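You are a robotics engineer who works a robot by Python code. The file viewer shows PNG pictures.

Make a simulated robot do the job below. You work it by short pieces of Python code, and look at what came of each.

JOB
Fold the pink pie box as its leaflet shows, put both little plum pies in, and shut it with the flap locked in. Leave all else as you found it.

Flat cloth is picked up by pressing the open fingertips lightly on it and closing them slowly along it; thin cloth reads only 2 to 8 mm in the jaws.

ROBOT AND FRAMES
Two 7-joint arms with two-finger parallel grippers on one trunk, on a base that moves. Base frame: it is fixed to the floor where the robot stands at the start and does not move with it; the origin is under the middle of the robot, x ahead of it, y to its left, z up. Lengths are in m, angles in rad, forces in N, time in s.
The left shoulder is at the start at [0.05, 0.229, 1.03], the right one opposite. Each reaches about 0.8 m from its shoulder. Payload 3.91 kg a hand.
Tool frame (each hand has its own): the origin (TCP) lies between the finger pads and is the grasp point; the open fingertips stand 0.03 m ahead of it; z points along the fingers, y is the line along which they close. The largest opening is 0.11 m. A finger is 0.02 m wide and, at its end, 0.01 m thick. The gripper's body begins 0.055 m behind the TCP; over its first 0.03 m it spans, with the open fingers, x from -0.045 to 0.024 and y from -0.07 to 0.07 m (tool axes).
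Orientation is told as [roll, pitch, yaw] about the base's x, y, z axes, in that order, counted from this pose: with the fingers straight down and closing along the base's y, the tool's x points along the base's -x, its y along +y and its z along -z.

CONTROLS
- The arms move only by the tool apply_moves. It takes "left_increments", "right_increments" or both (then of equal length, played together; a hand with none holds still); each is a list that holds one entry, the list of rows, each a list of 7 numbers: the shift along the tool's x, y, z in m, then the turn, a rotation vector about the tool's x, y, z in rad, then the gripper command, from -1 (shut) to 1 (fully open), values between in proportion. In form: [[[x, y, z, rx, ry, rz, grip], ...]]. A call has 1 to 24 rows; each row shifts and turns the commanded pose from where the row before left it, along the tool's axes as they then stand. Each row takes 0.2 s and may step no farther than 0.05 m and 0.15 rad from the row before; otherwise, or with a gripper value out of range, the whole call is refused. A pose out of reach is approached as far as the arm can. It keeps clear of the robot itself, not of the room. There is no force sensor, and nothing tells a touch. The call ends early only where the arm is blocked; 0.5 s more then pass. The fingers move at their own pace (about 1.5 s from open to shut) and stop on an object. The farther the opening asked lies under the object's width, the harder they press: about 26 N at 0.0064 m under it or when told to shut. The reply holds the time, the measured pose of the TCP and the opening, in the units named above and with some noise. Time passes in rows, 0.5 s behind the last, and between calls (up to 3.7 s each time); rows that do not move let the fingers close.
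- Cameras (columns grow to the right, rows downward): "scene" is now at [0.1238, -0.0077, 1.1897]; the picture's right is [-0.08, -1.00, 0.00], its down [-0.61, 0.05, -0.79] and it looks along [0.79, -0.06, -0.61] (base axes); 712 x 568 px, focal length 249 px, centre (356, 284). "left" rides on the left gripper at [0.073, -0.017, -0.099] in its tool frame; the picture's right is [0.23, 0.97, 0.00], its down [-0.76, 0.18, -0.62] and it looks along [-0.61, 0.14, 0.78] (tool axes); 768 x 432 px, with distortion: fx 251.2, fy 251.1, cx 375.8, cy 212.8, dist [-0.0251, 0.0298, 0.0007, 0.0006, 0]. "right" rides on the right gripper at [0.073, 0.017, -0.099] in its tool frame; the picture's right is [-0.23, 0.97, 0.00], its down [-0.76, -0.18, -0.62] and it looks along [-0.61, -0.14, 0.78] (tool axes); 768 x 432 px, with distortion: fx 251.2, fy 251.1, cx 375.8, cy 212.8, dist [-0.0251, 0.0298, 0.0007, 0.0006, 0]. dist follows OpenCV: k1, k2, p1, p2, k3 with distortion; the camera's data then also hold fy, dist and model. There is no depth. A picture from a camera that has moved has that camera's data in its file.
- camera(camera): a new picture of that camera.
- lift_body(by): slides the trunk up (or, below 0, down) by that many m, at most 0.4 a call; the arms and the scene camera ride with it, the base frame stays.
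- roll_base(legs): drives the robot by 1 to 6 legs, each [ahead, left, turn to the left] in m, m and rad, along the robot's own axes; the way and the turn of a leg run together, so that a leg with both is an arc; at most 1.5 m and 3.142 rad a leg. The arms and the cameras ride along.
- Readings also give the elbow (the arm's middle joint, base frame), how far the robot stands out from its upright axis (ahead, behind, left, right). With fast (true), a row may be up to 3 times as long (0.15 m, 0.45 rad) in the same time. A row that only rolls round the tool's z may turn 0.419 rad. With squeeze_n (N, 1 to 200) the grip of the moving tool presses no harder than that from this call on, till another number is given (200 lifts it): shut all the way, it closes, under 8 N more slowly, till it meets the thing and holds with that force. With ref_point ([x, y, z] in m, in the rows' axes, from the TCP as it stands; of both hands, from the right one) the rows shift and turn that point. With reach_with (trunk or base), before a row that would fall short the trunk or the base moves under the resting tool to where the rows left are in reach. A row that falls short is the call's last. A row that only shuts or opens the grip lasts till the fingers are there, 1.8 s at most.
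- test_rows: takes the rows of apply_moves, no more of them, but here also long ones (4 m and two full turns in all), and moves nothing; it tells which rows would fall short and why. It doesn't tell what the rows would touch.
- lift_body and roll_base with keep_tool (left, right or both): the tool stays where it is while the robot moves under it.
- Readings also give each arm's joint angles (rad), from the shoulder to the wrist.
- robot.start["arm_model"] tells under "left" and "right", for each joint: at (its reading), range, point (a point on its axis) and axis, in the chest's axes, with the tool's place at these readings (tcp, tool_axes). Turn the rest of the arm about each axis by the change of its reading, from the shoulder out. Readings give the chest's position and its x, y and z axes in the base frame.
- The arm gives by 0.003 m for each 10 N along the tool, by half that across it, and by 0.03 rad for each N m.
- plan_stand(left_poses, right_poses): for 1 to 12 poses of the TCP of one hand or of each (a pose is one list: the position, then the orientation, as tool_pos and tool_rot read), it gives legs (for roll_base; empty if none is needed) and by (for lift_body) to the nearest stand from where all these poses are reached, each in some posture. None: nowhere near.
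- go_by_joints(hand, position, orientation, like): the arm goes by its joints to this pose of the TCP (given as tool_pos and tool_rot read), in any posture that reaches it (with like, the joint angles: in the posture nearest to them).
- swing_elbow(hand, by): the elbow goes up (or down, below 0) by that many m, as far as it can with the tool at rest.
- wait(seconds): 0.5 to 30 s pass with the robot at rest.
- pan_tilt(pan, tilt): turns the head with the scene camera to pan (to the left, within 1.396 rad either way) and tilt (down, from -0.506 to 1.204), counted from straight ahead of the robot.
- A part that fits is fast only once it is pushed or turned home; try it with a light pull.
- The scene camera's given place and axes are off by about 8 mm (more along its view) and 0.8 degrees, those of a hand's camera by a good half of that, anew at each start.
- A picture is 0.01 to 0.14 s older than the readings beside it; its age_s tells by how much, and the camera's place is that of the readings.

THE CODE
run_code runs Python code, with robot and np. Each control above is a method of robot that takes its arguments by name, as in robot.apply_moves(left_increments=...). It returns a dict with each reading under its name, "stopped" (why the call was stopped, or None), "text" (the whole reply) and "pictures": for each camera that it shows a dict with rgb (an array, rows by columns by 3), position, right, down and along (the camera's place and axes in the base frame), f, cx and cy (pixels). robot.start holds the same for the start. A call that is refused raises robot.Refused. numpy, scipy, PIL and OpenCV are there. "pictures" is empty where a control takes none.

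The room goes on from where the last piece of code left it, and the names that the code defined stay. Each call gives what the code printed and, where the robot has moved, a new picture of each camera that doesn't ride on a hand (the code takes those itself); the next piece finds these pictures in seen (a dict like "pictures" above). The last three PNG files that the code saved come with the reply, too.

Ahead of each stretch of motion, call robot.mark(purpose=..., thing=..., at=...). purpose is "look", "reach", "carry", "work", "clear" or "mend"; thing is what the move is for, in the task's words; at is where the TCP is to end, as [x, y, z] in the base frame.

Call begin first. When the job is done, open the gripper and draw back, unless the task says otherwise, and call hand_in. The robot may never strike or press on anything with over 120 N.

Request:
begin()

```text
The code runs in /workdir/runs/start0.
clock: 0.0
left_tool_pos: [0.4322, 0.1707, 1.0148]
left_tool_rot: [0.0, 0.001, -0.001]
left_finger_gap: 0.1099
left_joint angles: [1.712, 0.67, -1.189, 1.738, 1.777, -2.011, 1.134]
left_elbow: [0.2986, 0.4043, 1.0715]
right_tool_pos: [0.3671, -0.1962, 0.9886]
right_tool_rot: [0.0, 0.0, 0.001]
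right_finger_gap: 0.1101
right_joint angles: [1.6, 0.843, -1.082, 2.049, -1.3, 2.011, -1.869]
right_elbow: [0.2697, -0.4527, 1.0461]
trunk travel left (down, up): [-0.25, 0.253]
robot x, y, heading: [0.0006, -0.0002, 0.002]
stands out: [0.478, 0.295, 0.477, 0.517]
chest position: [0.0003, -0.001, 1.0303]
chest axes: [[1.0, 0.0, 0.0], [0.0, 1.0, 0.0], [0.0, 0.0, 1.0]]
head pan, tilt: [-0.082, 0.658]
at 0 s; pictures: scene
```

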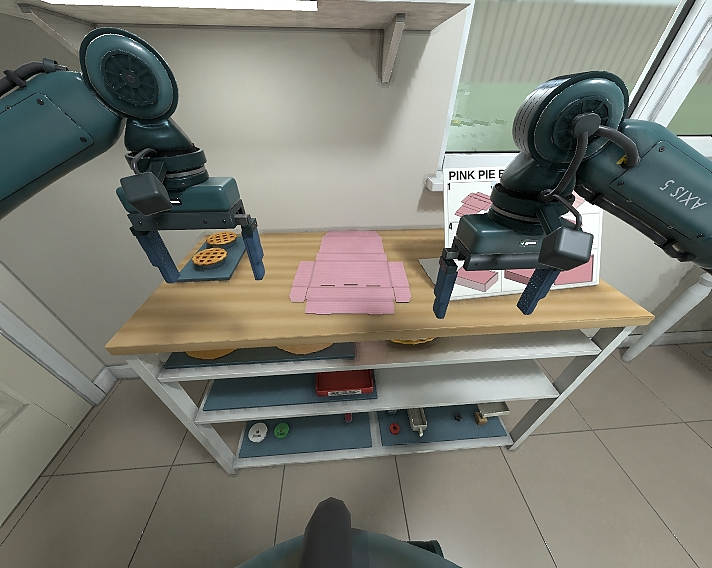

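```python
from PIL import Image
import cv2, json
def save(p,name,scale=1,crop=None):
    im=Image.fromarray(np.asarray(p['rgb']).astype(np.uint8))
    if crop: im=im.crop(crop)
    if scale!=1: im=im.resize((int(im.width*scale),int(im.height*scale)),Image.LANCZOS)
    im.save(name)
print(robot.start.keys())
print(robot.start['arm_model'])
P={}
for c in ['scene','left','right']:
    r=robot.camera(camera=c); P[c]=r['pictures'][c]
    print({k:v for k,v in P[c].items() if k!='rgb'})
print(r['text'])
save(P['scene'],'s.png',3,(150,130,650,380))
save(P['left'],'l.png',1.5);save(P['right'],'r.png',1.5)
```

```text
dict_keys(['stopped', 'text', 'clock', 'left_tool_pos', 'left_tool_rot', 'left_finger_gap', 'left_joint angles', 'left_elbow', 'right_tool_pos', 'right_tool_rot', 'right_finger_gap', 'right_joint angles', 'right_elbow', 'trunk travel left (down, up)', 'robot x, y, heading', 'stands out', 'chest position', 'chest axes', 'head pan, tilt', 'pictures', 'arm_model'])
{'left': {'at': [1.71252, 0.67056, -1.18944, 1.73748, 1.77605, -2.0101, 1.13516], 'range': [[-1.15192, 2.96706], [-0.40143, 2.56563], [-2.56563, 2.56563], [0.03491, 2.51327], [-2.86234, 2.86234], [-2.00713, 2.00713], [-3.00197, 3.00197]], 'point': [[0.05, 0.1646, 0.0], [0.05, 0.229, 0.0], [0.1221, 0.2868, 0.0103], [0.3008, 0.4071, 0.0433], [0.3545, 0.3382, 0.0878], [0.4326, 0.1709, 0.1746], [0.4326, 0.1709, 0.1196]], 'axis': [[0.0, -1.0, 0.0], [-0.1412, 0.0, 0.99], [-0.7756, -0.6215, -0.1106], [0.3601, -0.2916, -0.8862], [-0.3826, 0.8202, -0.4254], [-0.9064, -0.4224, 0.0008], [0.0007, 0.0004, 1.0]], 'slides': [False, False, False, False, False, False, False], 'tcp': [0.4325, 0.1708, -0.0154], 'tool_axes': [[-1.0, -0.0004, 0.0007], [-0.0004, 1.0, -0.0004], [-0.0007, -0.0004, -1.0]]}, 'right': {'at': [1.60099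, 0.84247, -1.08228, 2.04814, -1.29957, 2.00992, -1.87012], 'range': [[-1.15192, 2.96706], [-0.40143, 2.56563], [-2.56563, 2.56563], [0.03491, 2.51327], [-2.86234, 2.86234], [-2.00713, 2.00713], [-3.00197, 3.00197]], 'point': [[0.05, -0.1646, 0.0], [0.05, -0.229, 0.0], [0.1119, -0.2984, 0.0019], [0.2691, -0.4486, 0.016], [0.3125, -0.3734, 0.0617], [0.3669, -0.197, 0.1484], [0.3669, -0.197, 0.0934]], 'axis': [[0.0, -1.0, 0.0], [0.0303, 0.0, -0.9995], [0.6653, -0.7463, 0.0201], [-0.3768, -0.3124, 0.872], [0.2668, 0.8649, 0.4251], [-0.9556, 0.2948, -0.0001], [0.0001, -0.0001, -1.0]], 'slides': [False, False, False, False, False, False, False], 'tcp': [0.3669, -0.197, -0.0416], 'tool_axes': [[-1.0, 0.0, -0.0001], [0.0, 1.0, -0.0001], [0.0001, -0.0001, -1.0]]}}
{'position': array([ 0.1238, -0.0077,  1.1897]), 'right': array([-0.0812, -0.9967,  0.    ]), 'down': array([-0.6093,  0.0497, -0.7914]), 'along': array([ 0.7888, -0.0643, -0.6113]), 'f': 248.7, 'cx': 356.0, 'cy': 284.0, 'age_s': 0.094}
{'position': array([0.3591, 0.1527, 1.1135]), 'right': array([-2.271e-01,  9.739e-01, -4.000e-04]), 'down': array([0.7611, 0.1778, 0.6237]), 'along': array([ 0.6075,  0.1413, -0.7816]), 'f': 251.2, 'cx': 375.8, 'cy': 212.8, 'fy': 251.1, 'dist': array([-0.0251,  0.0298,  0.0007,  0.0006,  0.    ]), 'model': 'radial', 'age_s': 0.096}
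{'position': array([ 0.2929, -0.1803,  1.088 ]), 'right': array([2.281e-01, 9.737e-01, 6.000e-04]), 'down': array([ 0.7607, -0.1786,  0.6241]), 'along': array([ 0.6077, -0.1418, -0.7814]), 'f': 251.2, 'cx': 375.8, 'cy': 212.8, 'fy': 251.1, 'dist': array([-0.0251,  0.0298,  0.0007,  0.0006,  0.    ]), 'model': 'radial', 'age_s': 0.1}
taken
at 0 s; pictures: s.png, l.png, r.png
```

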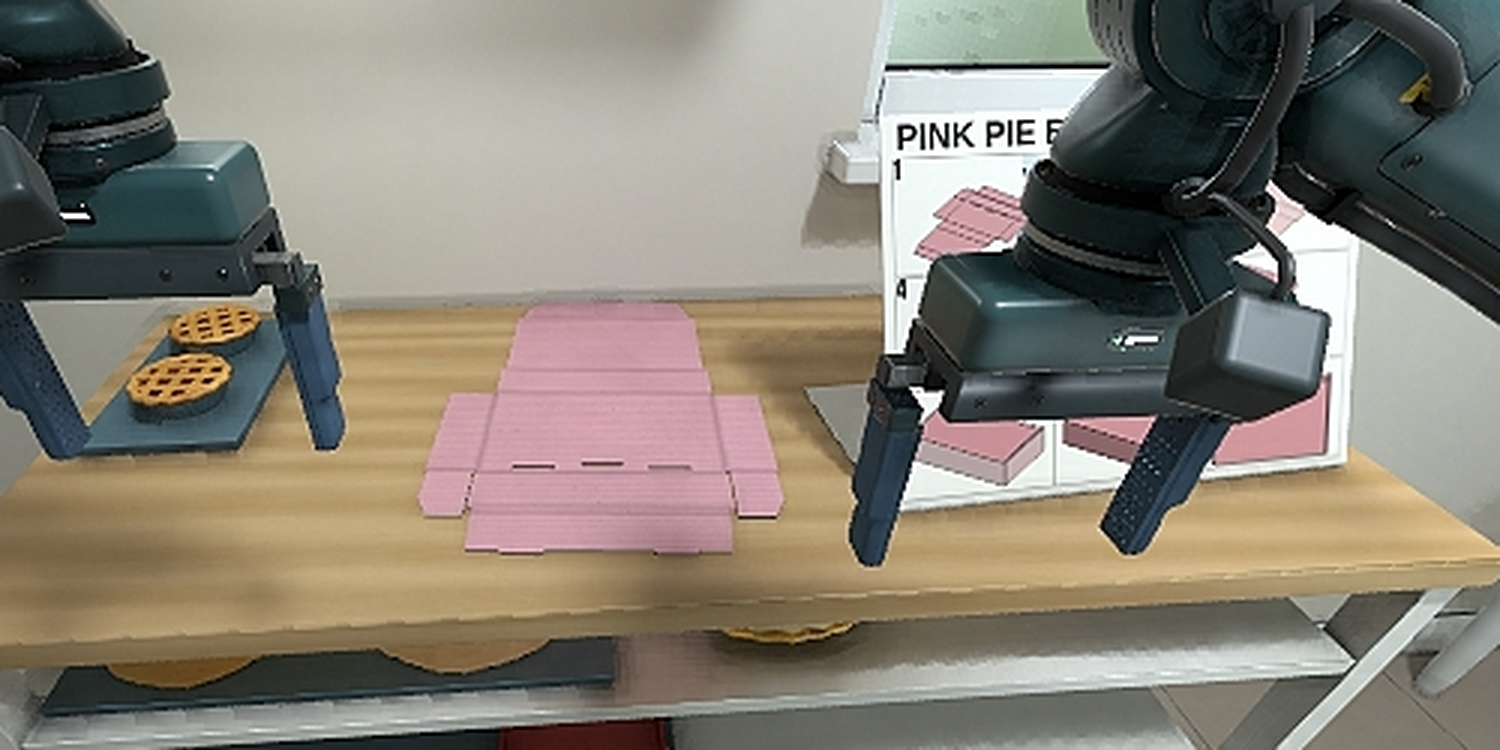

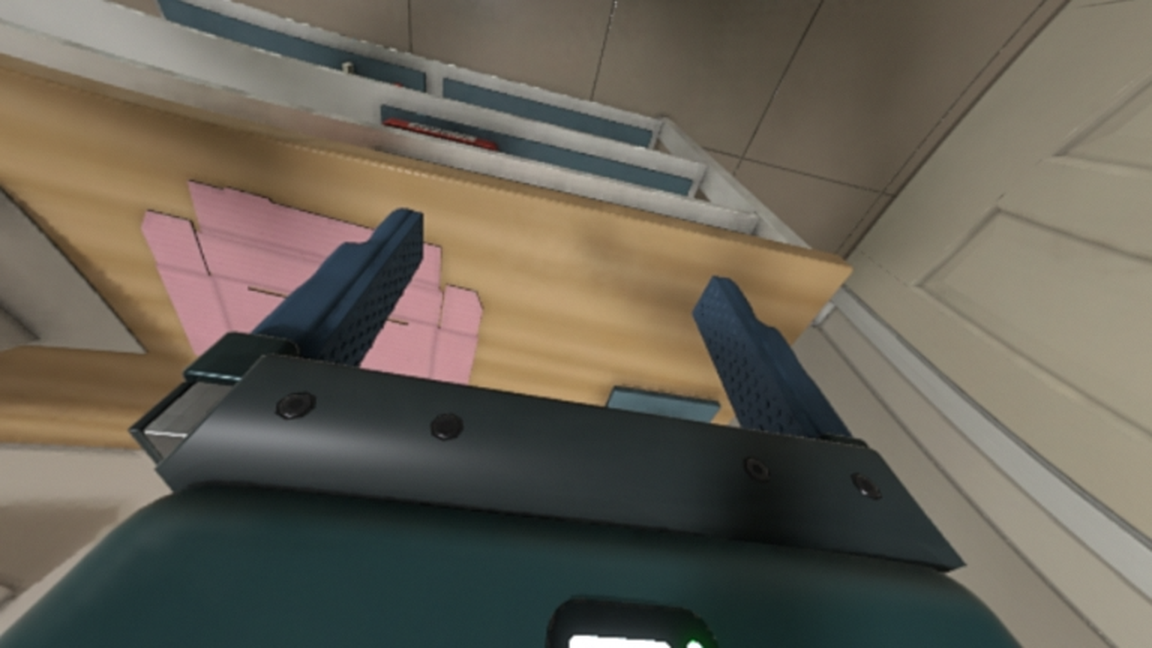

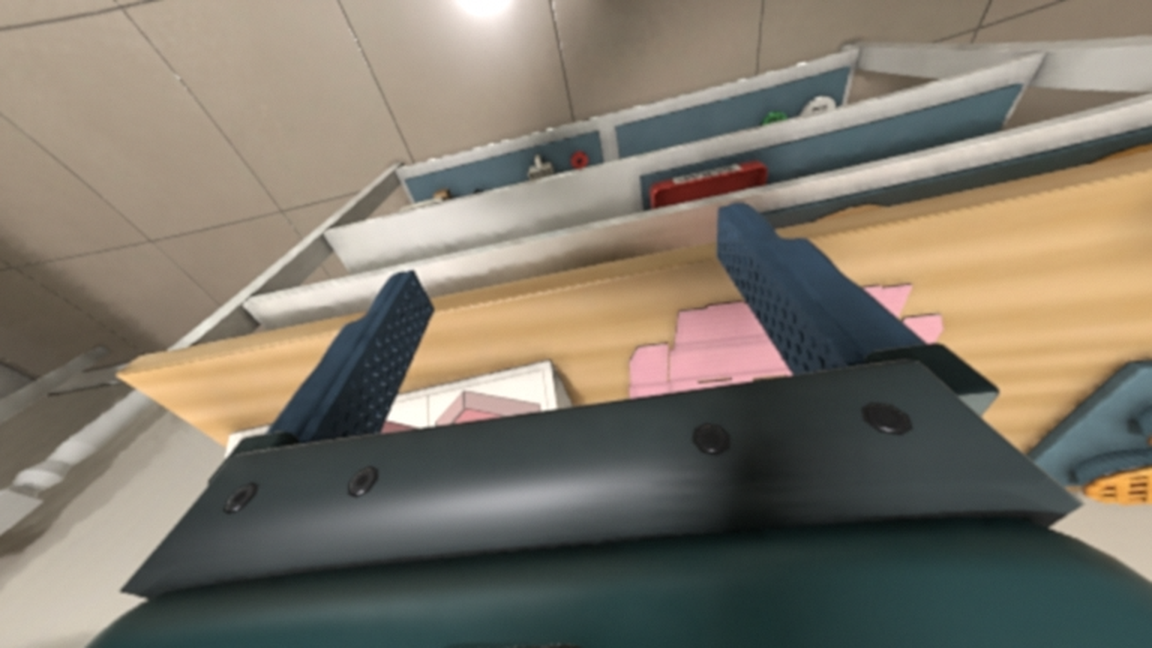

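```python
from scipy.spatial.transform import Rotation as Rot
def ray(p,u,v):
    if 'dist' in p:
        K=np.array([[p['f'],0,p['cx']],[0,p['fy'],p['cy']],[0,0,1]])
        x,y=cv2.undistortPoints(np.array([[[u,v]]],float),K,np.array(p['dist'],float))[0,0]
    else:
        x=(u-p['cx'])/p['f'];y=(v-p['cy'])/p['f']
    d=x*np.array(p['right'])+y*np.array(p['down'])+np.array(p['along'])
    return np.array(p['position']),d/np.linalg.norm(d)
def onz(p,u,v,z):
    o,d=ray(p,u,v); return o+d*(z-o[2])/d[2]
def proj(p,X):
    X=np.atleast_2d(X)-p['position']
    c=np.stack([X@p['right'],X@p['down'],X@p['along']],1)
    if 'dist' in p:
        K=np.array([[p['f'],0,p['cx']],[0,p['fy'],p['cy']],[0,0,1]])
        return cv2.projectPoints(c,np.zeros(3),np.zeros(3),K,np.array(p['dist'],float))[0][:,0]
    return np.stack([p['cx']+p['f']*c[:,0]/c[:,2],p['cy']+p['f']*c[:,1]/c[:,2]],1)
def tri(obs):
    A=np.zeros((3,3));b=np.zeros(3)
    for p,u,v in obs:
        o,d=ray(p,u,v);M=np.eye(3)-np.outer(d,d);A+=M;b+=M@o
    X=np.linalg.solve(A,b)
    return X,[np.round(proj(p,X)[0]-[u,v],1) for p,u,v in obs]
def zoom(p,name,crop,scale=6,grid=10):
    from PIL import ImageDraw
    im=Image.fromarray(np.asarray(p['rgb']).astype(np.uint8)).crop(crop)
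    im=im.resize((int(im.width*scale),int(im.height*scale)),Image.BICUBIC)
    if grid:
        d=ImageDraw.Draw(im)
        for u in range((crop[0]//grid+1)*grid,crop[2],grid):
            x=(u-crop[0]+.5)*scale; d.line([(x,0),(x,8)],fill=(255,0,0)); d.text((x+2,8),str(u),fill=(255,0,0))
        for v in range((crop[1]//grid+1)*grid,crop[3],grid):
            y=(v-crop[1]+.5)*scale; d.line([(0,y),(8,y)],fill=(255,0,0)); d.text((10,y-5),str(v),fill=(255,0,0))
    im.save(name)
P0=dict(P)
zoom(P['scene'],'a.png',(275,220,425,325),9)
zoom(P['left'],'b.png',(80,105,340,270),5)
zoom(P['right'],'c.png',(400,170,660,280),5)
```

```text
at 0 s; pictures: a.png, b.png, c.png
```

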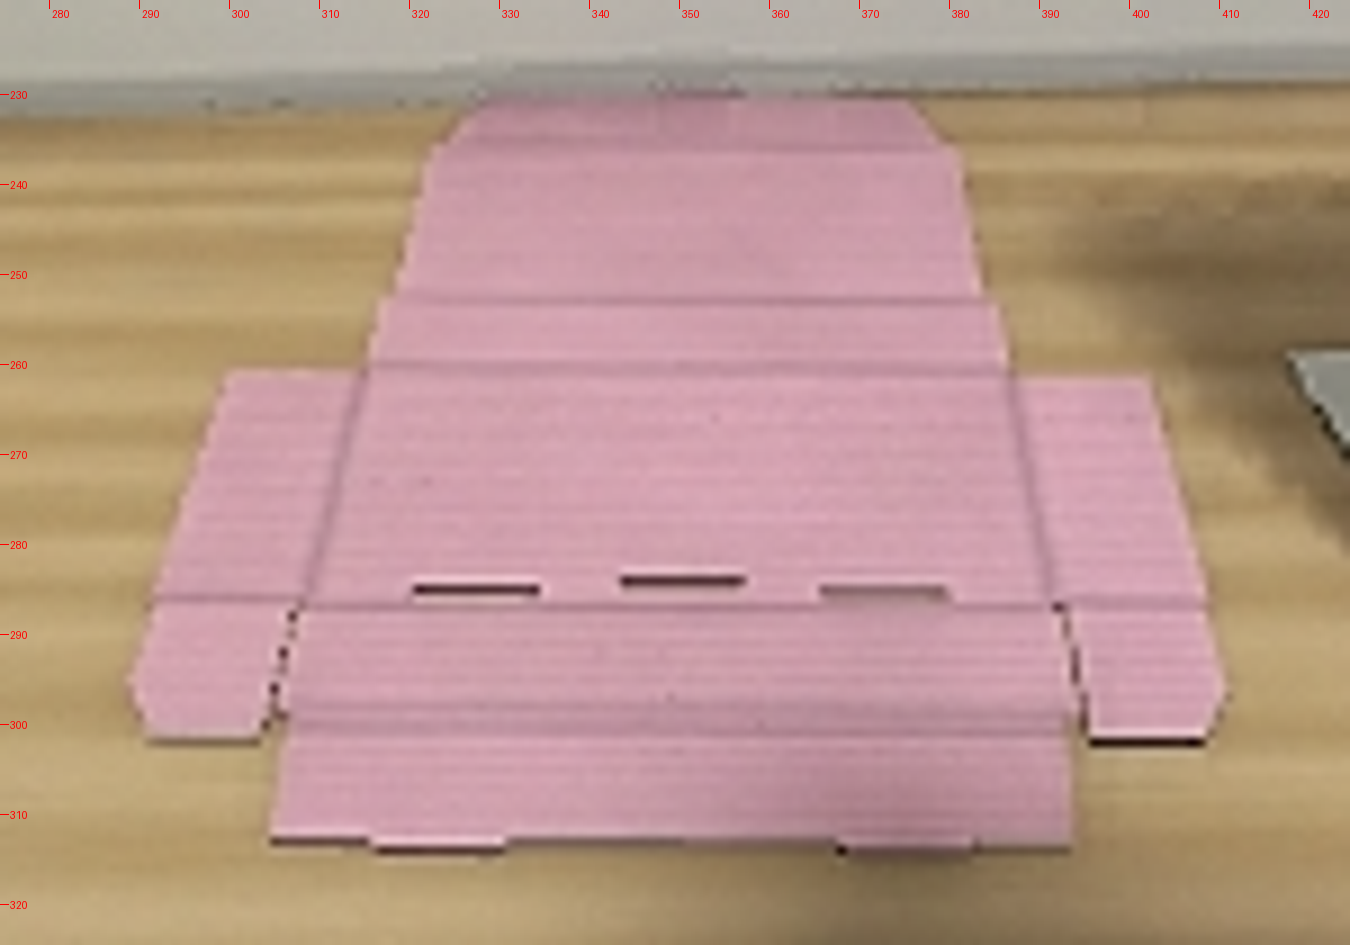

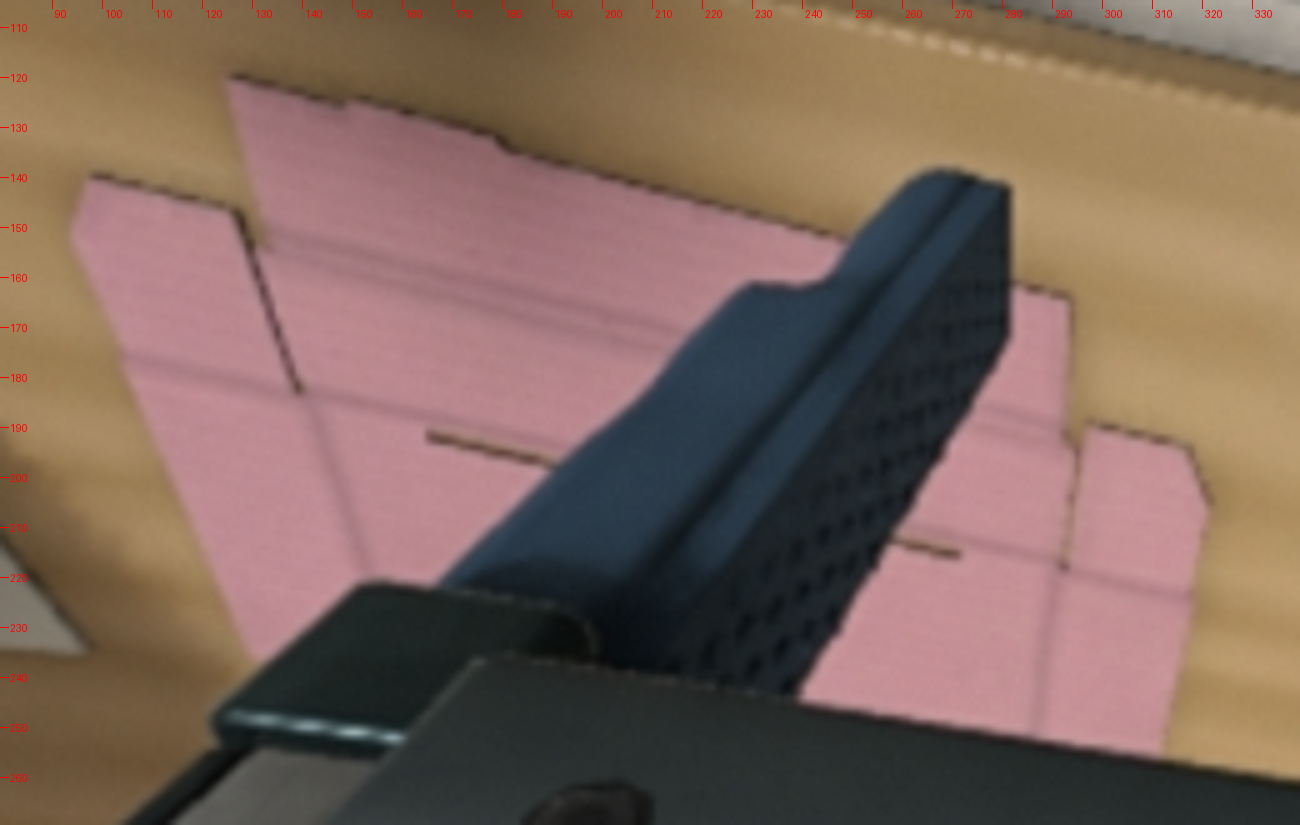

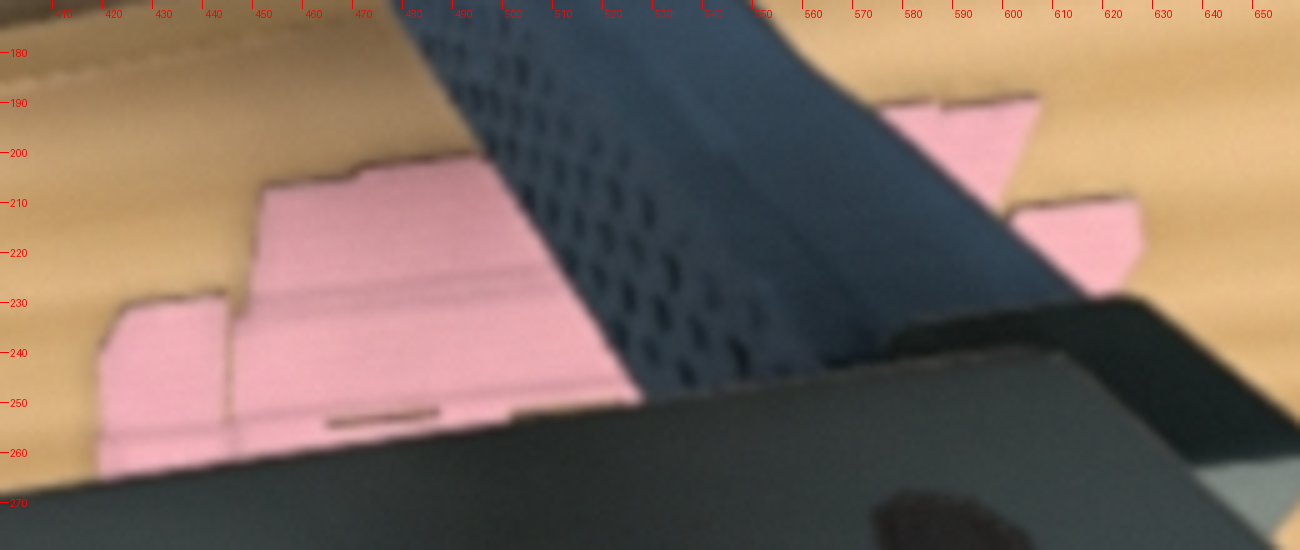

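```python
S,L,R=P['scene'],P['left'],P['right']
for n,o in dict(fr=[(S,393.5,313.5),(L,125.3,120),(R,451.8,206.8)],fl=[(S,304.5,312.7),(L,293.8,164),(R,607.5,188.8)],
  earR=[(S,408.5,301.7),(L,97.5,139.8),(R,424,231)],earL=[(S,291,301.5),(L,317.3,193.8),(R,626.5,208.8)],
  earRi=[(S,395.5,301.7),(L,126.8,147),(R,444.7,228.3)],earLi=[(S,303.5,301.5),(L,297,189.3),(R,602,211.3)]).items():
    print(n,tri(o), tri(o[1:]))
```

```text
fr (array([ 0.52993428, -0.12507   ,  0.79428441]), [array([-0.8, -3.5]), array([ 1.6, -2.4]), array([-2.2, -2.8])]) (array([ 0.53087035, -0.12328015,  0.79991863]), [array([-0.1,  0.2]), array([ 0. , -0.2])])
fl (array([0.54206682, 0.0783683 , 0.79950441]), [array([-1.4, -3. ]), array([-0.3, -1.6]), array([-3.6, -3. ])]) (array([0.54269669, 0.07964461, 0.80450566]), [array([-0.3,  0.7]), array([ 0.1, -0.8])])
earR (array([ 0.56845937, -0.16965108,  0.79308743]), [array([-0.9, -3.3]), array([ 1.2, -1.8]), array([-1.9, -3.2])]) (array([ 0.56914217, -0.16746146,  0.79870159]), [array([-0.5,  0.7]), array([ 0. , -0.7])])
earL (array([0.58465487, 0.1141523 , 0.79938075]), [array([-1.5, -3.2]), array([-0.4, -1.7]), array([-3.8, -3.4])]) (array([0.58518042, 0.11530404, 0.80477595]), [array([-0.4,  0.8]), array([ 0.1, -0.9])])
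earRi (array([ 0.56937528, -0.13771942,  0.79443201]), [array([-0.9, -3.3]), array([ 1., -2.]), array([-2., -3.])]) (array([ 0.57012694, -0.13577805,  0.79986285]), [array([-0.3,  0.5]), array([ 0. , -0.5])])
earLi (array([0.58334131, 0.08424232, 0.79860268]), [array([-1.3, -3.3]), array([-0.1, -1.9]), array([-3.5, -3.1])]) (array([0.58393345, 0.08541736, 0.80405915]), [array([-0.3,  0.6]), array([ 0.1, -0.6])])
at 0 s; pictures: none, as the robot has not moved
```

```python
def sc(u,v,z=0.80): return np.round(onz(S,u-1,v-3.3,z),3)
for n,(u,v) in dict(fl=(304.5,312.7),fr=(393.5,313.5),baseFL=(308.5,286.3),baseFR=(391.5,287),baseBL=(314.7,260.5),baseBR=(387,261.2),sideBL=(299.5,260.5),sideBR=(402,261.3),
   backL=(317,252.5),backR=(385,253),lidL=(322.5,235.7),lidR=(381,236),flapL=(328,230.5),flapR=(375,230.3),topL1=(305,298.7),topL2=(306.5,300.7),
   leafBL=(451,300),leafBR=(598,285),standL=(418,259),tabFL=(106,347),tabFR=(654,316),tabBL=(205,234),tabBR=(440,229),trayFL=(170,281),trayFR=(231,279)).items(): print(n,sc(u,v))
print(sc(210,256,0.83),sc(221.5,238,0.83))
zoom(S,'a.png',(430,155,620,310),6)
zoom(S,'b.png',(150,215,270,295),9)
```

```text
fl [0.543 0.077 0.8  ]
fr [ 0.524 -0.123  0.8  ]
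baseFL [0.641 0.076 0.8  ]
baseFR [ 0.621 -0.137  0.8  ]
baseBL [0.767 0.066 0.8  ]
baseBR [ 0.746 -0.148  0.8  ]
sideBL [0.771 0.111 0.8  ]
sideBR [ 0.741 -0.192  0.8  ]
backL [0.814 0.062 0.8  ]
backR [ 0.794 -0.15   0.8  ]
lidL [0.931 0.048 0.8  ]
lidR [ 0.912 -0.156  0.8  ]
flapL [0.972 0.029 0.8  ]
flapR [ 0.96  -0.142  0.8  ]
topL1 [0.592 0.08  0.8  ]
topL2 [0.584 0.076 0.8  ]
leafBL [ 0.559 -0.27   0.8  ]
leafBR [ 0.586 -0.673  0.8  ]
standL [ 0.75  -0.243  0.8  ]
tabFL [0.476 0.456 0.8  ]
tabFR [ 0.469 -0.7    0.8  ]
tabBL [0.979 0.464 0.8  ]
tabBR [ 0.952 -0.382  0.8  ]
trayFL [0.694 0.443 0.8  ]
trayFR [0.69  0.285 0.8  ]
[0.766 0.357 0.83 ] [0.879 0.363 0.83 ]
at 0 s; pictures: a.png, b.png
```

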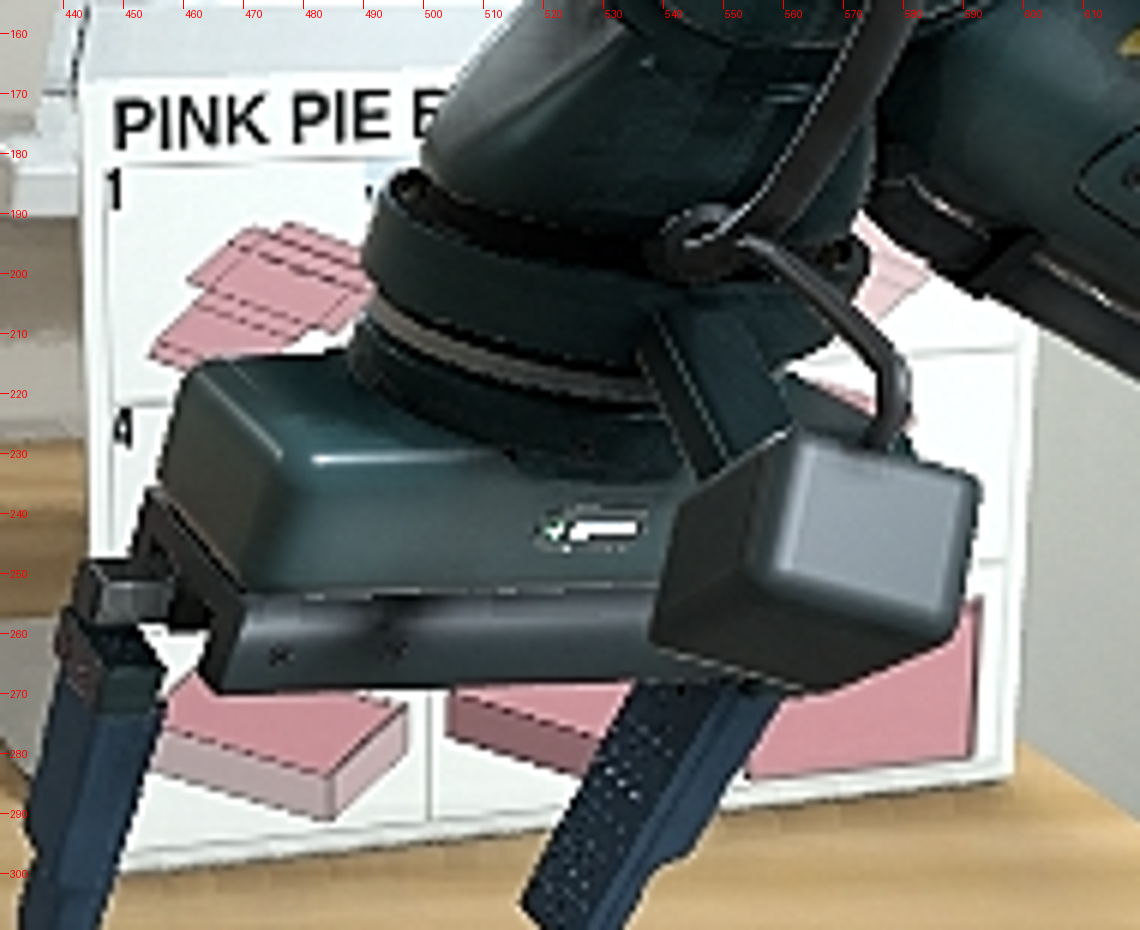

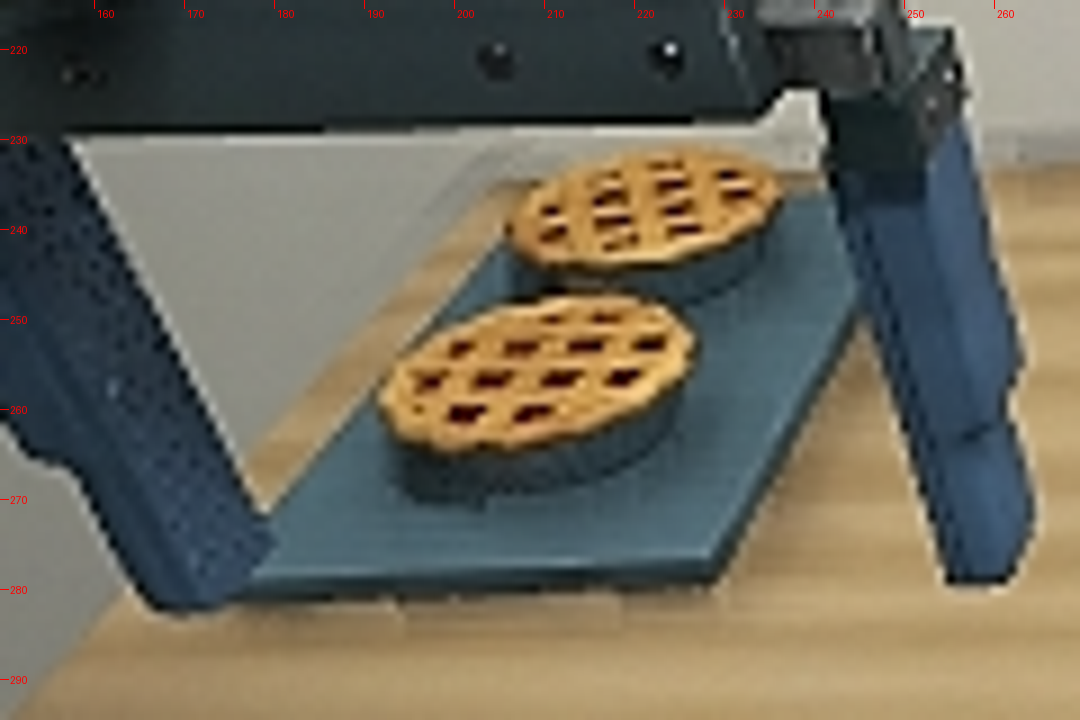

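```python
from scipy.spatial.transform import Slerp, RotationSpline
from scipy.interpolate import PchipInterpolator
R0=np.diag([-1.,1,-1])
def RM(rpy): return Rot.from_euler('xyz',rpy).as_matrix()@R0
def RPY(R): return Rot.from_matrix(R@R0.T).as_euler('xyz')
CMD={h:[np.array(robot.start[h+'_tool_pos'],float),RM(robot.start[h+'_tool_rot']),1.0] for h in ['left','right']}
LAST=robot.start
CAM={'left':(np.array([0.073,-0.017,-0.099]),),'right':(np.array([0.073,0.017,-0.099]),)}
CAMR={}
for h in ['left','right']:
    Rt=RM(robot.start[h+'_tool_rot']); p=P0[h]
    CAMR[h]=(Rt.T@(p['position']-robot.start[h+'_tool_pos']),Rt.T@p['right'],Rt.T@p['down'],Rt.T@p['along'])
print(CAMR)
def vcam(h,pos,R):
    c=CAMR[h]; p={k:v for k,v in P0[h].items() if k!='rgb'}
    p.update(position=pos+R@CAM[h][0],right=R@c[1],down=R@c[2],along=R@c[3]); return p
# leaflet plane from scene
bl=sc(451,300);br=sc(598,285)
o,d=ray(S,444-1,168-3.3); e=(br-bl)/np.linalg.norm(br-bl); t=((bl-o)@e)/(d@e); tl=o+t*d; print(bl,br,tl)
leaf=np.array([bl+(br-bl)*a+(tl-bl)*b for a in np.linspace(0,1,13) for b in np.linspace(0,1,10)])
mask=np.zeros((432,768),np.uint8)
poly=np.array([(5,5),(763,5),(763,330),(670,255),(615,220),(540,155),(495,130),(474,138),(474,175),(520,245),(262,280),(295,205),(275,175),(255,185),(180,285),(145,300),(75,390),(5,425)])
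cv2.fillPoly(mask,[poly],1)
rng=np.random.default_rng(0);best=[]
for i in range(40000):
    pos=np.array([rng.uniform(.36,.52),rng.uniform(-.55,-.2),rng.uniform(.92,1.12)]);rpy=[rng.uniform(-.5,.3),rng.uniform(-1.1,-.2),rng.uniform(-.6,.6)]
    c=vcam('right',pos,RM(rpy)); 
    if ((leaf-c['position'])@c['along']).min()<0.05: continue
    uv=proj(c,leaf).round().astype(int)
    ok=(uv[:,0]>=0)&(uv[:,0]<768)&(uv[:,1]>=0)&(uv[:,1]<432)
    fr=mask[uv[ok,1],uv[ok,0]].sum()/len(leaf)
    if fr>0.95:
        g=uv.reshape(13,10,2); a=min(np.linalg.norm(g[4:]-g[:-4],axis=2).min()*.75,np.linalg.norm(g[:,3:]-g[:,:-3],axis=2).min())
        best.append((a,fr,pos.round(3),np.round(rpy,2)))
best.sort(key=lambda x:-x[0])
for b in best[:12]: print(b)
```

```text
{'left': (array([ 0.07318063, -0.01807309, -0.09862687]), array([2.28073272e-01, 9.73672413e-01, 6.28073548e-04]), array([-0.76029774,  0.17856101, -0.62446061]), array([-0.60813969,  0.14190743,  0.78099225])), 'right': (array([ 0.07418406,  0.01597419, -0.0994    ]), array([-2.29073586e-01,  9.73471413e-01, -6.00000000e-04]), array([-0.76052102, -0.17936061, -0.6241    ]), array([-0.6075579 , -0.14240763,  0.7814    ]))}
[ 0.559 -0.27   0.8  ] [ 0.586 -0.673  0.8  ] [ 0.72855026 -0.25864055  1.0566079 ]
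(np.float64(50.15974481593781), np.float64(0.9538461538461539), array([ 0.362, -0.325,  1.078]), array([-0.18, -0.84,  0.35]))
(np.float64(50.039984012787215), np.float64(0.9615384615384616), array([ 0.369, -0.371,  1.083]), array([-0.42, -0.65,  0.51]))
(np.float64(49.47726750741192), np.float64(0.9538461538461539), array([ 0.366, -0.366,  1.105]), array([-0.49, -0.62,  0.56]))
(np.float64(49.33558553417604), np.float64(0.9615384615384616), array([ 0.36 , -0.4  ,  1.089]), array([-0.43, -0.61,  0.56]))
(np.float64(48.00585901741577), np.float64(0.9538461538461539), array([ 0.401, -0.263,  1.117]), array([-0.23, -0.63,  0.3 ]))
(np.float64(46.20876540224809), np.float64(0.9538461538461539), array([ 0.362, -0.524,  1.085]), array([ 0.09, -0.86,  0.26]))
(np.float64(45.84825514673378), np.float64(0.9615384615384616), array([ 0.403, -0.315,  1.101]), array([-0.47, -0.48,  0.43]))
(np.float64(45.311422400979644), np.float64(0.9538461538461539), array([ 0.37 , -0.27 ,  1.112]), array([-0.44, -0.59,  0.46]))
(np.float64(44.57928330514074), np.float64(0.9538461538461539), array([ 0.391, -0.212,  1.098]), array([-0.44, -0.55,  0.42]))
(np.float64(44.40228034684705), np.float64(0.9615384615384616), array([ 0.497, -0.272,  1.119]), array([-0.47, -0.27,  0.31]))
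(np.float64(43.41658669218482), np.float64(0.9538461538461539), array([ 0.373, -0.401,  0.987]), array([-0.46, -1.03,  0.52]))
(np.float64(42.66438795998368), np.float64(0.9538461538461539), array([ 0.373, -0.397,  1.102]), array([-0.45, -0.62,  0.3 ]))
at 0 s; pictures: none, as the robot has not moved
```

```python
def g2c(gap): return float(np.clip(gap/0.055-1,-1,1))
def c2g(c): return (c+1)*0.055
def W(pos,rpy=None,gap=None,R=None): return (np.array(pos,float), R if R is not None else (None if rpy is None else RM(rpy)), None if gap is None else g2c(gap))
def dense(h,wps,start=None,n=40):
    p,R,g=start or CMD[h]; ps=[p];Rs=[R];gs=[g]
    for w in wps:
        ps.append(w[0]);Rs.append(w[1] if w[1] is not None else Rs[-1]);gs.append(w[2] if w[2] is not None else gs[-1])
    return np.array(ps),Rs,np.array(gs)
def plan(ways,v=0.035,w=0.12,gv=0.28,ease=True,nmin=1):
    """ways: {hand:[waypoints]} with equal counts; returns {hand:[poses per row]}"""
    D={h:dense(h,ways[h]) for h in ways}; K=len(next(iter(ways.values())))
    seg=np.full(K,1e-3)
    for h,(ps,Rs,gs) in D.items():
        for k in range(K):
            a=Rot.from_matrix(Rs[k].T@Rs[k+1]).magnitude()
            seg[k]=max(seg[k],np.linalg.norm(ps[k+1]-ps[k])/(v[k] if np.ndim(v) else v),a/w,abs(gs[k+1]-gs[k])/gv)
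    T=np.r_[0,np.cumsum(seg)]
    N=max(nmin,int(np.ceil(T[-1]+(1 if ease and T[-1]>2 else 0))))
    while True:
        wts=np.ones(N)
        if ease and N>2: wts[0]=wts[-1]=0.5
        ts=np.cumsum(wts)/wts.sum()*T[-1]; ts[-1]=T[-1]
        out={};ok=True
        for h,(ps,Rs,gs) in D.items():
            pp=PchipInterpolator(T,ps)(ts) if K>1 else ps[0]+np.outer(ts/T[-1],ps[1]-ps[0])
            rr=Slerp(T,Rot.from_matrix(Rs))(ts).as_matrix(); gg=np.interp(ts,T,gs)
            out[h]=[(pp[i],rr[i],gg[i]) for i in range(N)]
            r=np.array(torows(h,out[h]))
            if np.linalg.norm(r[:,:3],axis=1).max()>0.0495 or np.linalg.norm(r[:,3:6],axis=1).max()>0.149: ok=False
        if ok: return out
        N+=1
def torows(h,poses,start=None):
    p,R,g=start or CMD[h]; rows=[]
    for q,Q,gg in poses:
        rows.append([*map(float,R.T@(q-p)),*map(float,Rot.from_matrix(R.T@Q).as_rotvec()),float(np.clip(gg,-1,1))]);p,R=q,Q
    return rows
def status(r):
    global LAST; LAST=r
    for h in ['left','right']:
        p=np.array(r[h+'_tool_pos']);R=RM(r[h+'_tool_rot'])
        print(h,'pos',p,'rot',r[h+'_tool_rot'],'gap',r[h+'_finger_gap'],'err mm',((p-CMD[h][0])*1000).round(1),'rot err',Rot.from_matrix(R@CMD[h][1].T).as_rotvec().round(3),'\n   q',r[h+'_joint angles'],'elbow',r[h+'_elbow'])
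    print('chest',r['chest position'],'base',r['robot x, y, heading'],'stopped',r['stopped'],'t',r['clock'])
def sync(h,r=None):
    r=r or LAST; CMD[h][0]=np.array(r[h+'_tool_pos'],float);CMD[h][1]=RM(r[h+'_tool_rot'])
def run(pl,quiet=False,**kw):
    N=len(next(iter(pl.values()))); nch=int(np.ceil(N/24)); sz=int(np.ceil(N/nch))
    for i in range(0,N,sz):
        a={h+'_increments':[torows(h,pl[h][i:i+sz])] for h in pl}
        r=robot.apply_moves(**a,**kw)
        for h in pl: CMD[h]=list(pl[h][min(i+sz,N)-1])
        if r['stopped']:
            print('STOPPED',r['text']); status(r)
            for h in pl: sync(h,r)
            return r
    global LAST; LAST=r
    if not quiet: status(r)
    return r
def test(pl):
    N=len(next(iter(pl.values()))); idx=np.unique(np.linspace(0,N-1,min(N,24)).round().astype(int))
    r=robot.test_rows(**{h+'_increments':[torows(h,[pl[h][i] for i in idx])] for h in pl}); print(N,'rows;',r['text']); return r
def shot(*cs):
    for c in cs or ('scene','left','right'): P[c]=robot.camera(camera=c)['pictures'][c]
    return dict(P)
pl=plan({'right':[W([0.42,-0.20,0.87],[0,-1.05,0])]})
test(pl)
```

```text
10 rows; right hand would fall short: row 8, 9, 10 (row 8: joint 4 at its end (1 is at the shoulder); short by 0.014 m and 0.122 rad; the last pose is in reach with the trunk moved by 0.05 m; with reach_with the robot looks for a place from which the rows are in reach)
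at 0 s; pictures: scene
```

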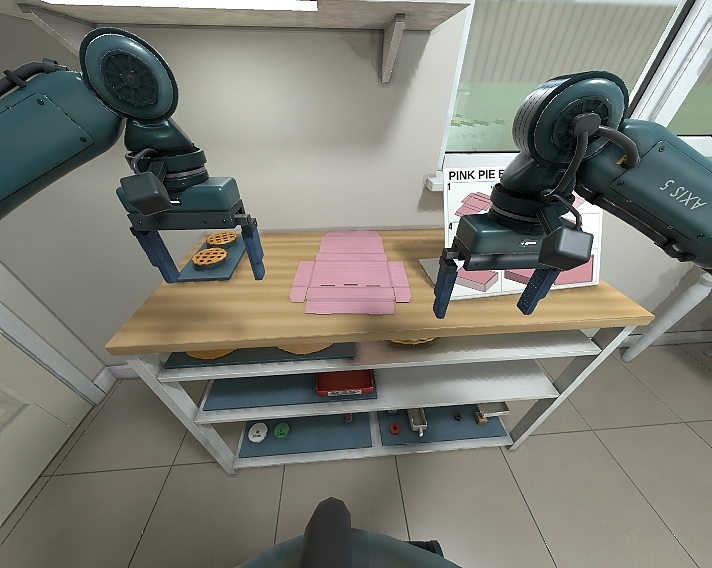

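```python
pl=plan({'right':[W([0.465,-0.19,0.85],[0,-1.0,0])]})
r=test(pl)
if 'short' not in r['text']:
    robot.mark(purpose='look',thing='leaflet',at=[0.465,-0.19,0.85])
    run(pl)
    P1=shot()
    zoom(P['scene'],'a.png',(435,160,615,305),8,0)
    save(P['right'],'r.png',2)
```

```text
10 rows; every row is in reach
left pos [0.4322 0.1706 1.0146] rot [0.0, 0.001, -0.001] gap 0.1099 err mm [ 0.  -0.1 -0.2] rot err [0. 0. 0.] 
   q [1.71, 0.672, -1.19, 1.74, 1.775, -2.009, 1.134] elbow [0.2996, 0.4071, 1.0766]
right pos [ 0.4644 -0.1907  0.849 ] rot [0.003, -0.998, -0.005] gap 0.1101 err mm [-0.6 -0.7 -1. ] rot err [ 0.002  0.002 -0.002] 
   q [1.292, 1.004, -1.592, 2.361, -2.861, 1.367, -1.616] elbow [0.2261, -0.4816, 0.9803]
chest [0.0001, 0.0002, 1.0321] base [0.0006, -0.0002, 0.002] stopped None t 2.5
at 2 s; pictures: scene, a.png, r.png
```

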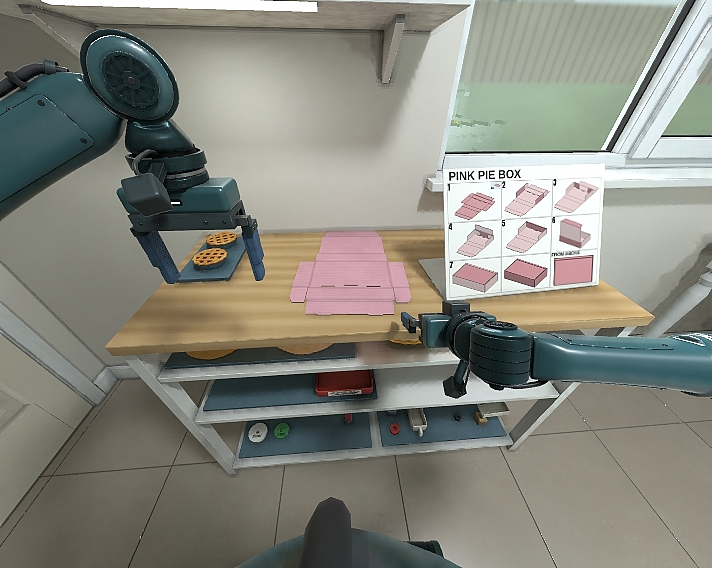

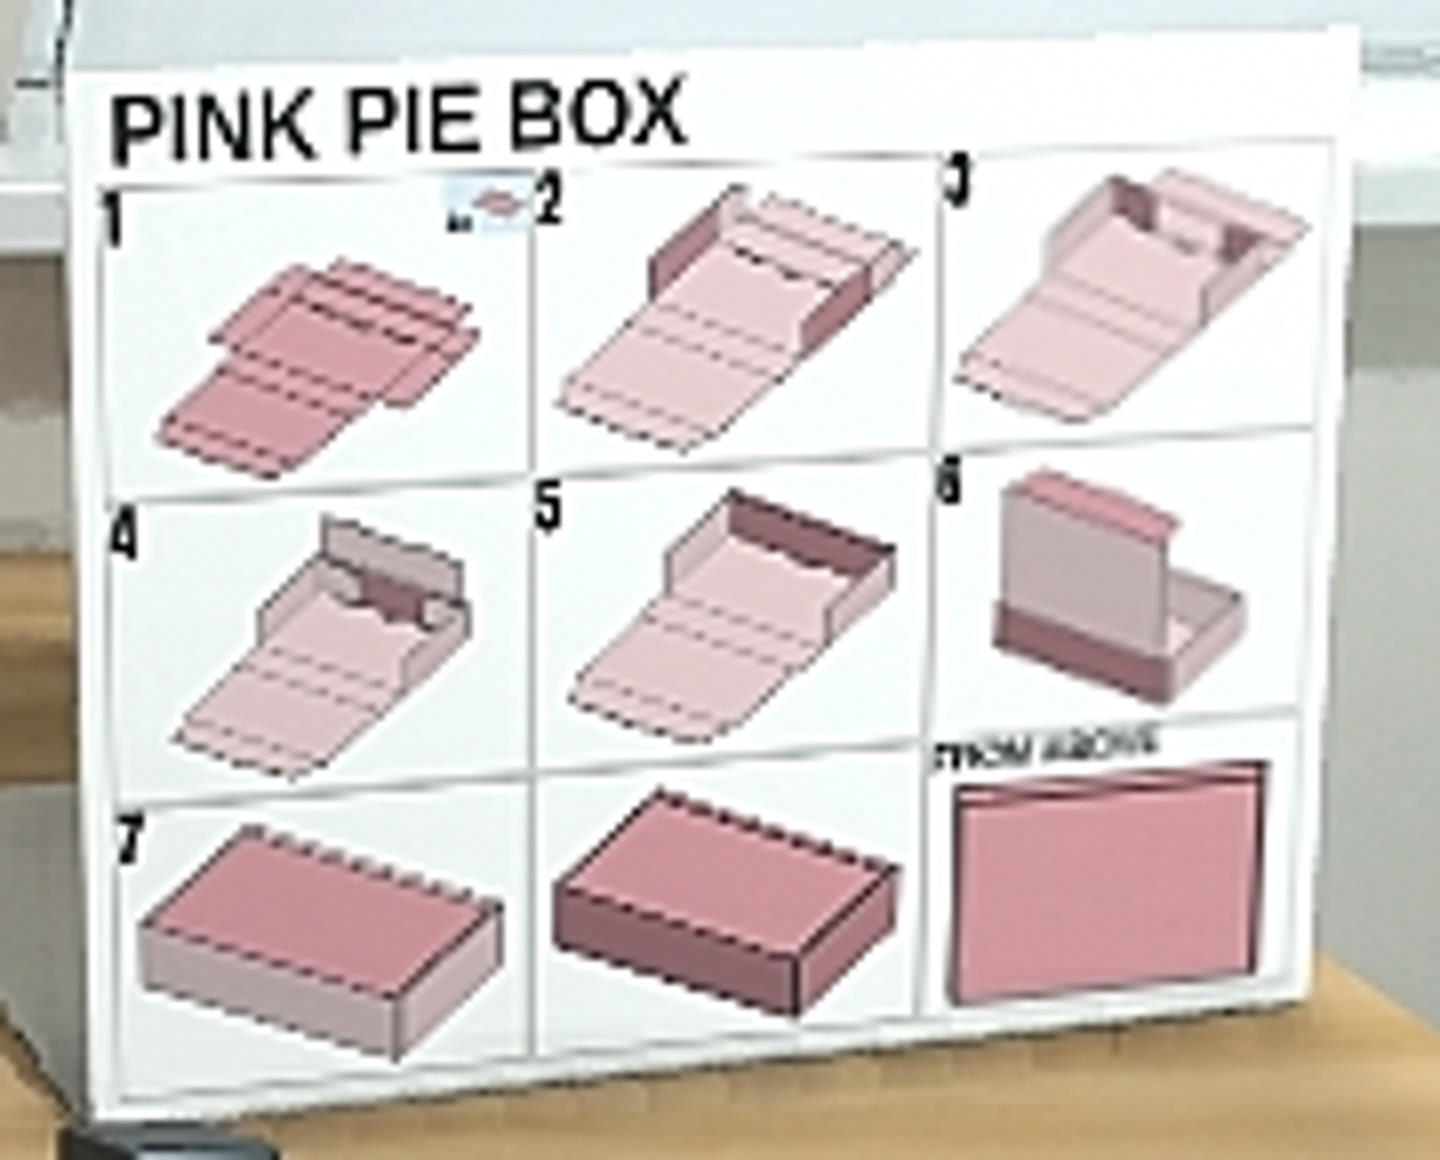

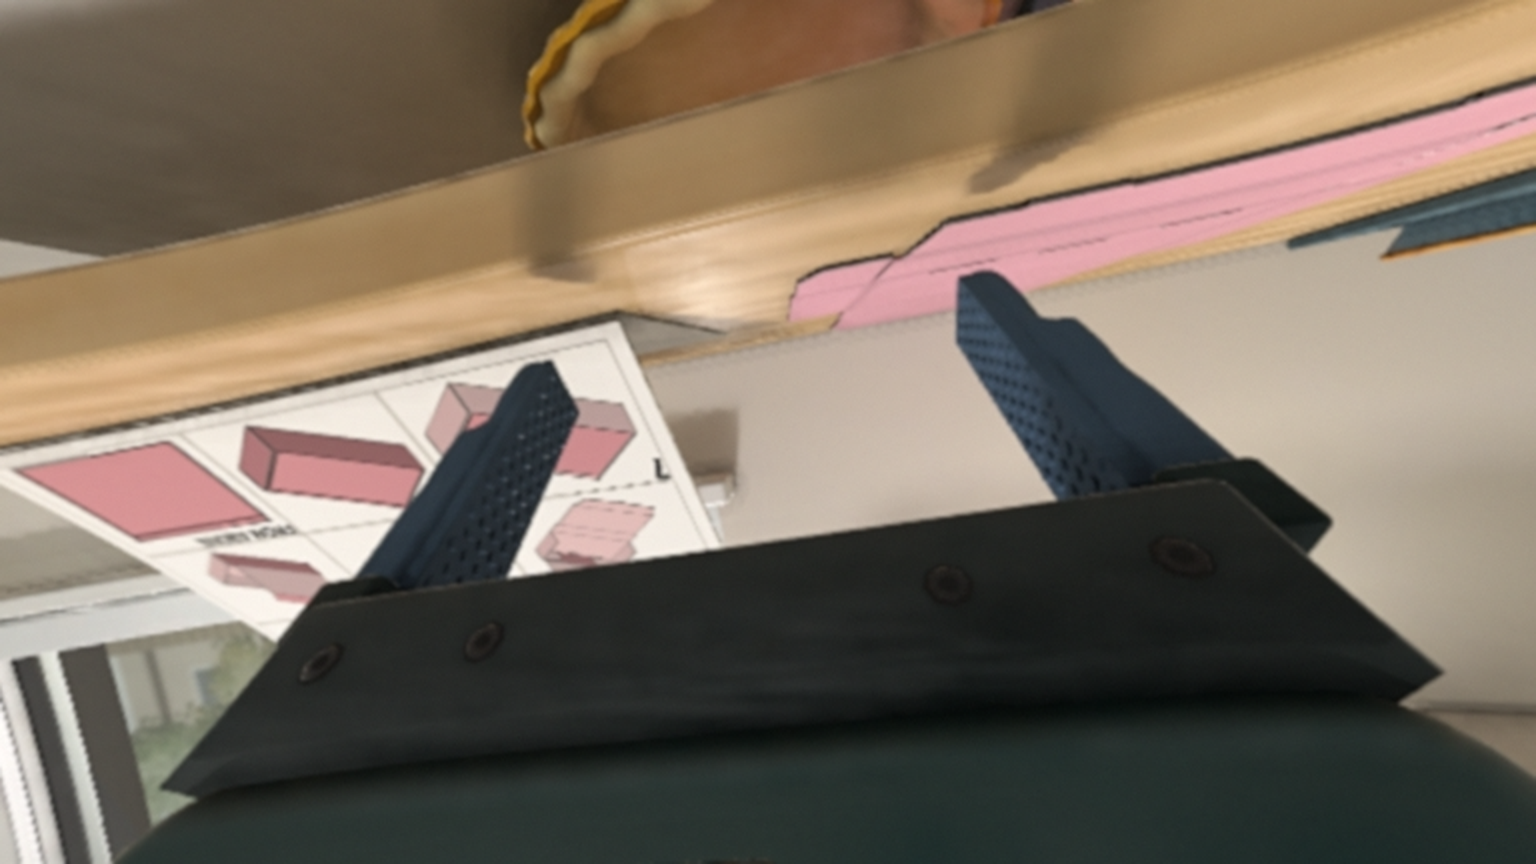

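```python
def avg(c,n=6):
    ps=[robot.camera(camera=c)['pictures'][c] for i in range(n)]
    p=dict(ps[-1]); p['rgb']=np.mean([q['rgb'] for q in ps],0).round().astype(np.uint8)
    for k in ['position','right','down','along']: p[k]=np.mean([q[k] for q in ps],0)
    P[c]=p; return p
R1=avg('right');S1=avg('scene');L1=avg('left')
zoom(R1,'a.png',(385,70,585,185),7)
zoom(R1,'b.png',(570,20,768,135),7)
zoom(S1,'c.png',(280,220,420,322),10)
```

```text
at 2 s; pictures: a.png, b.png, c.png
```

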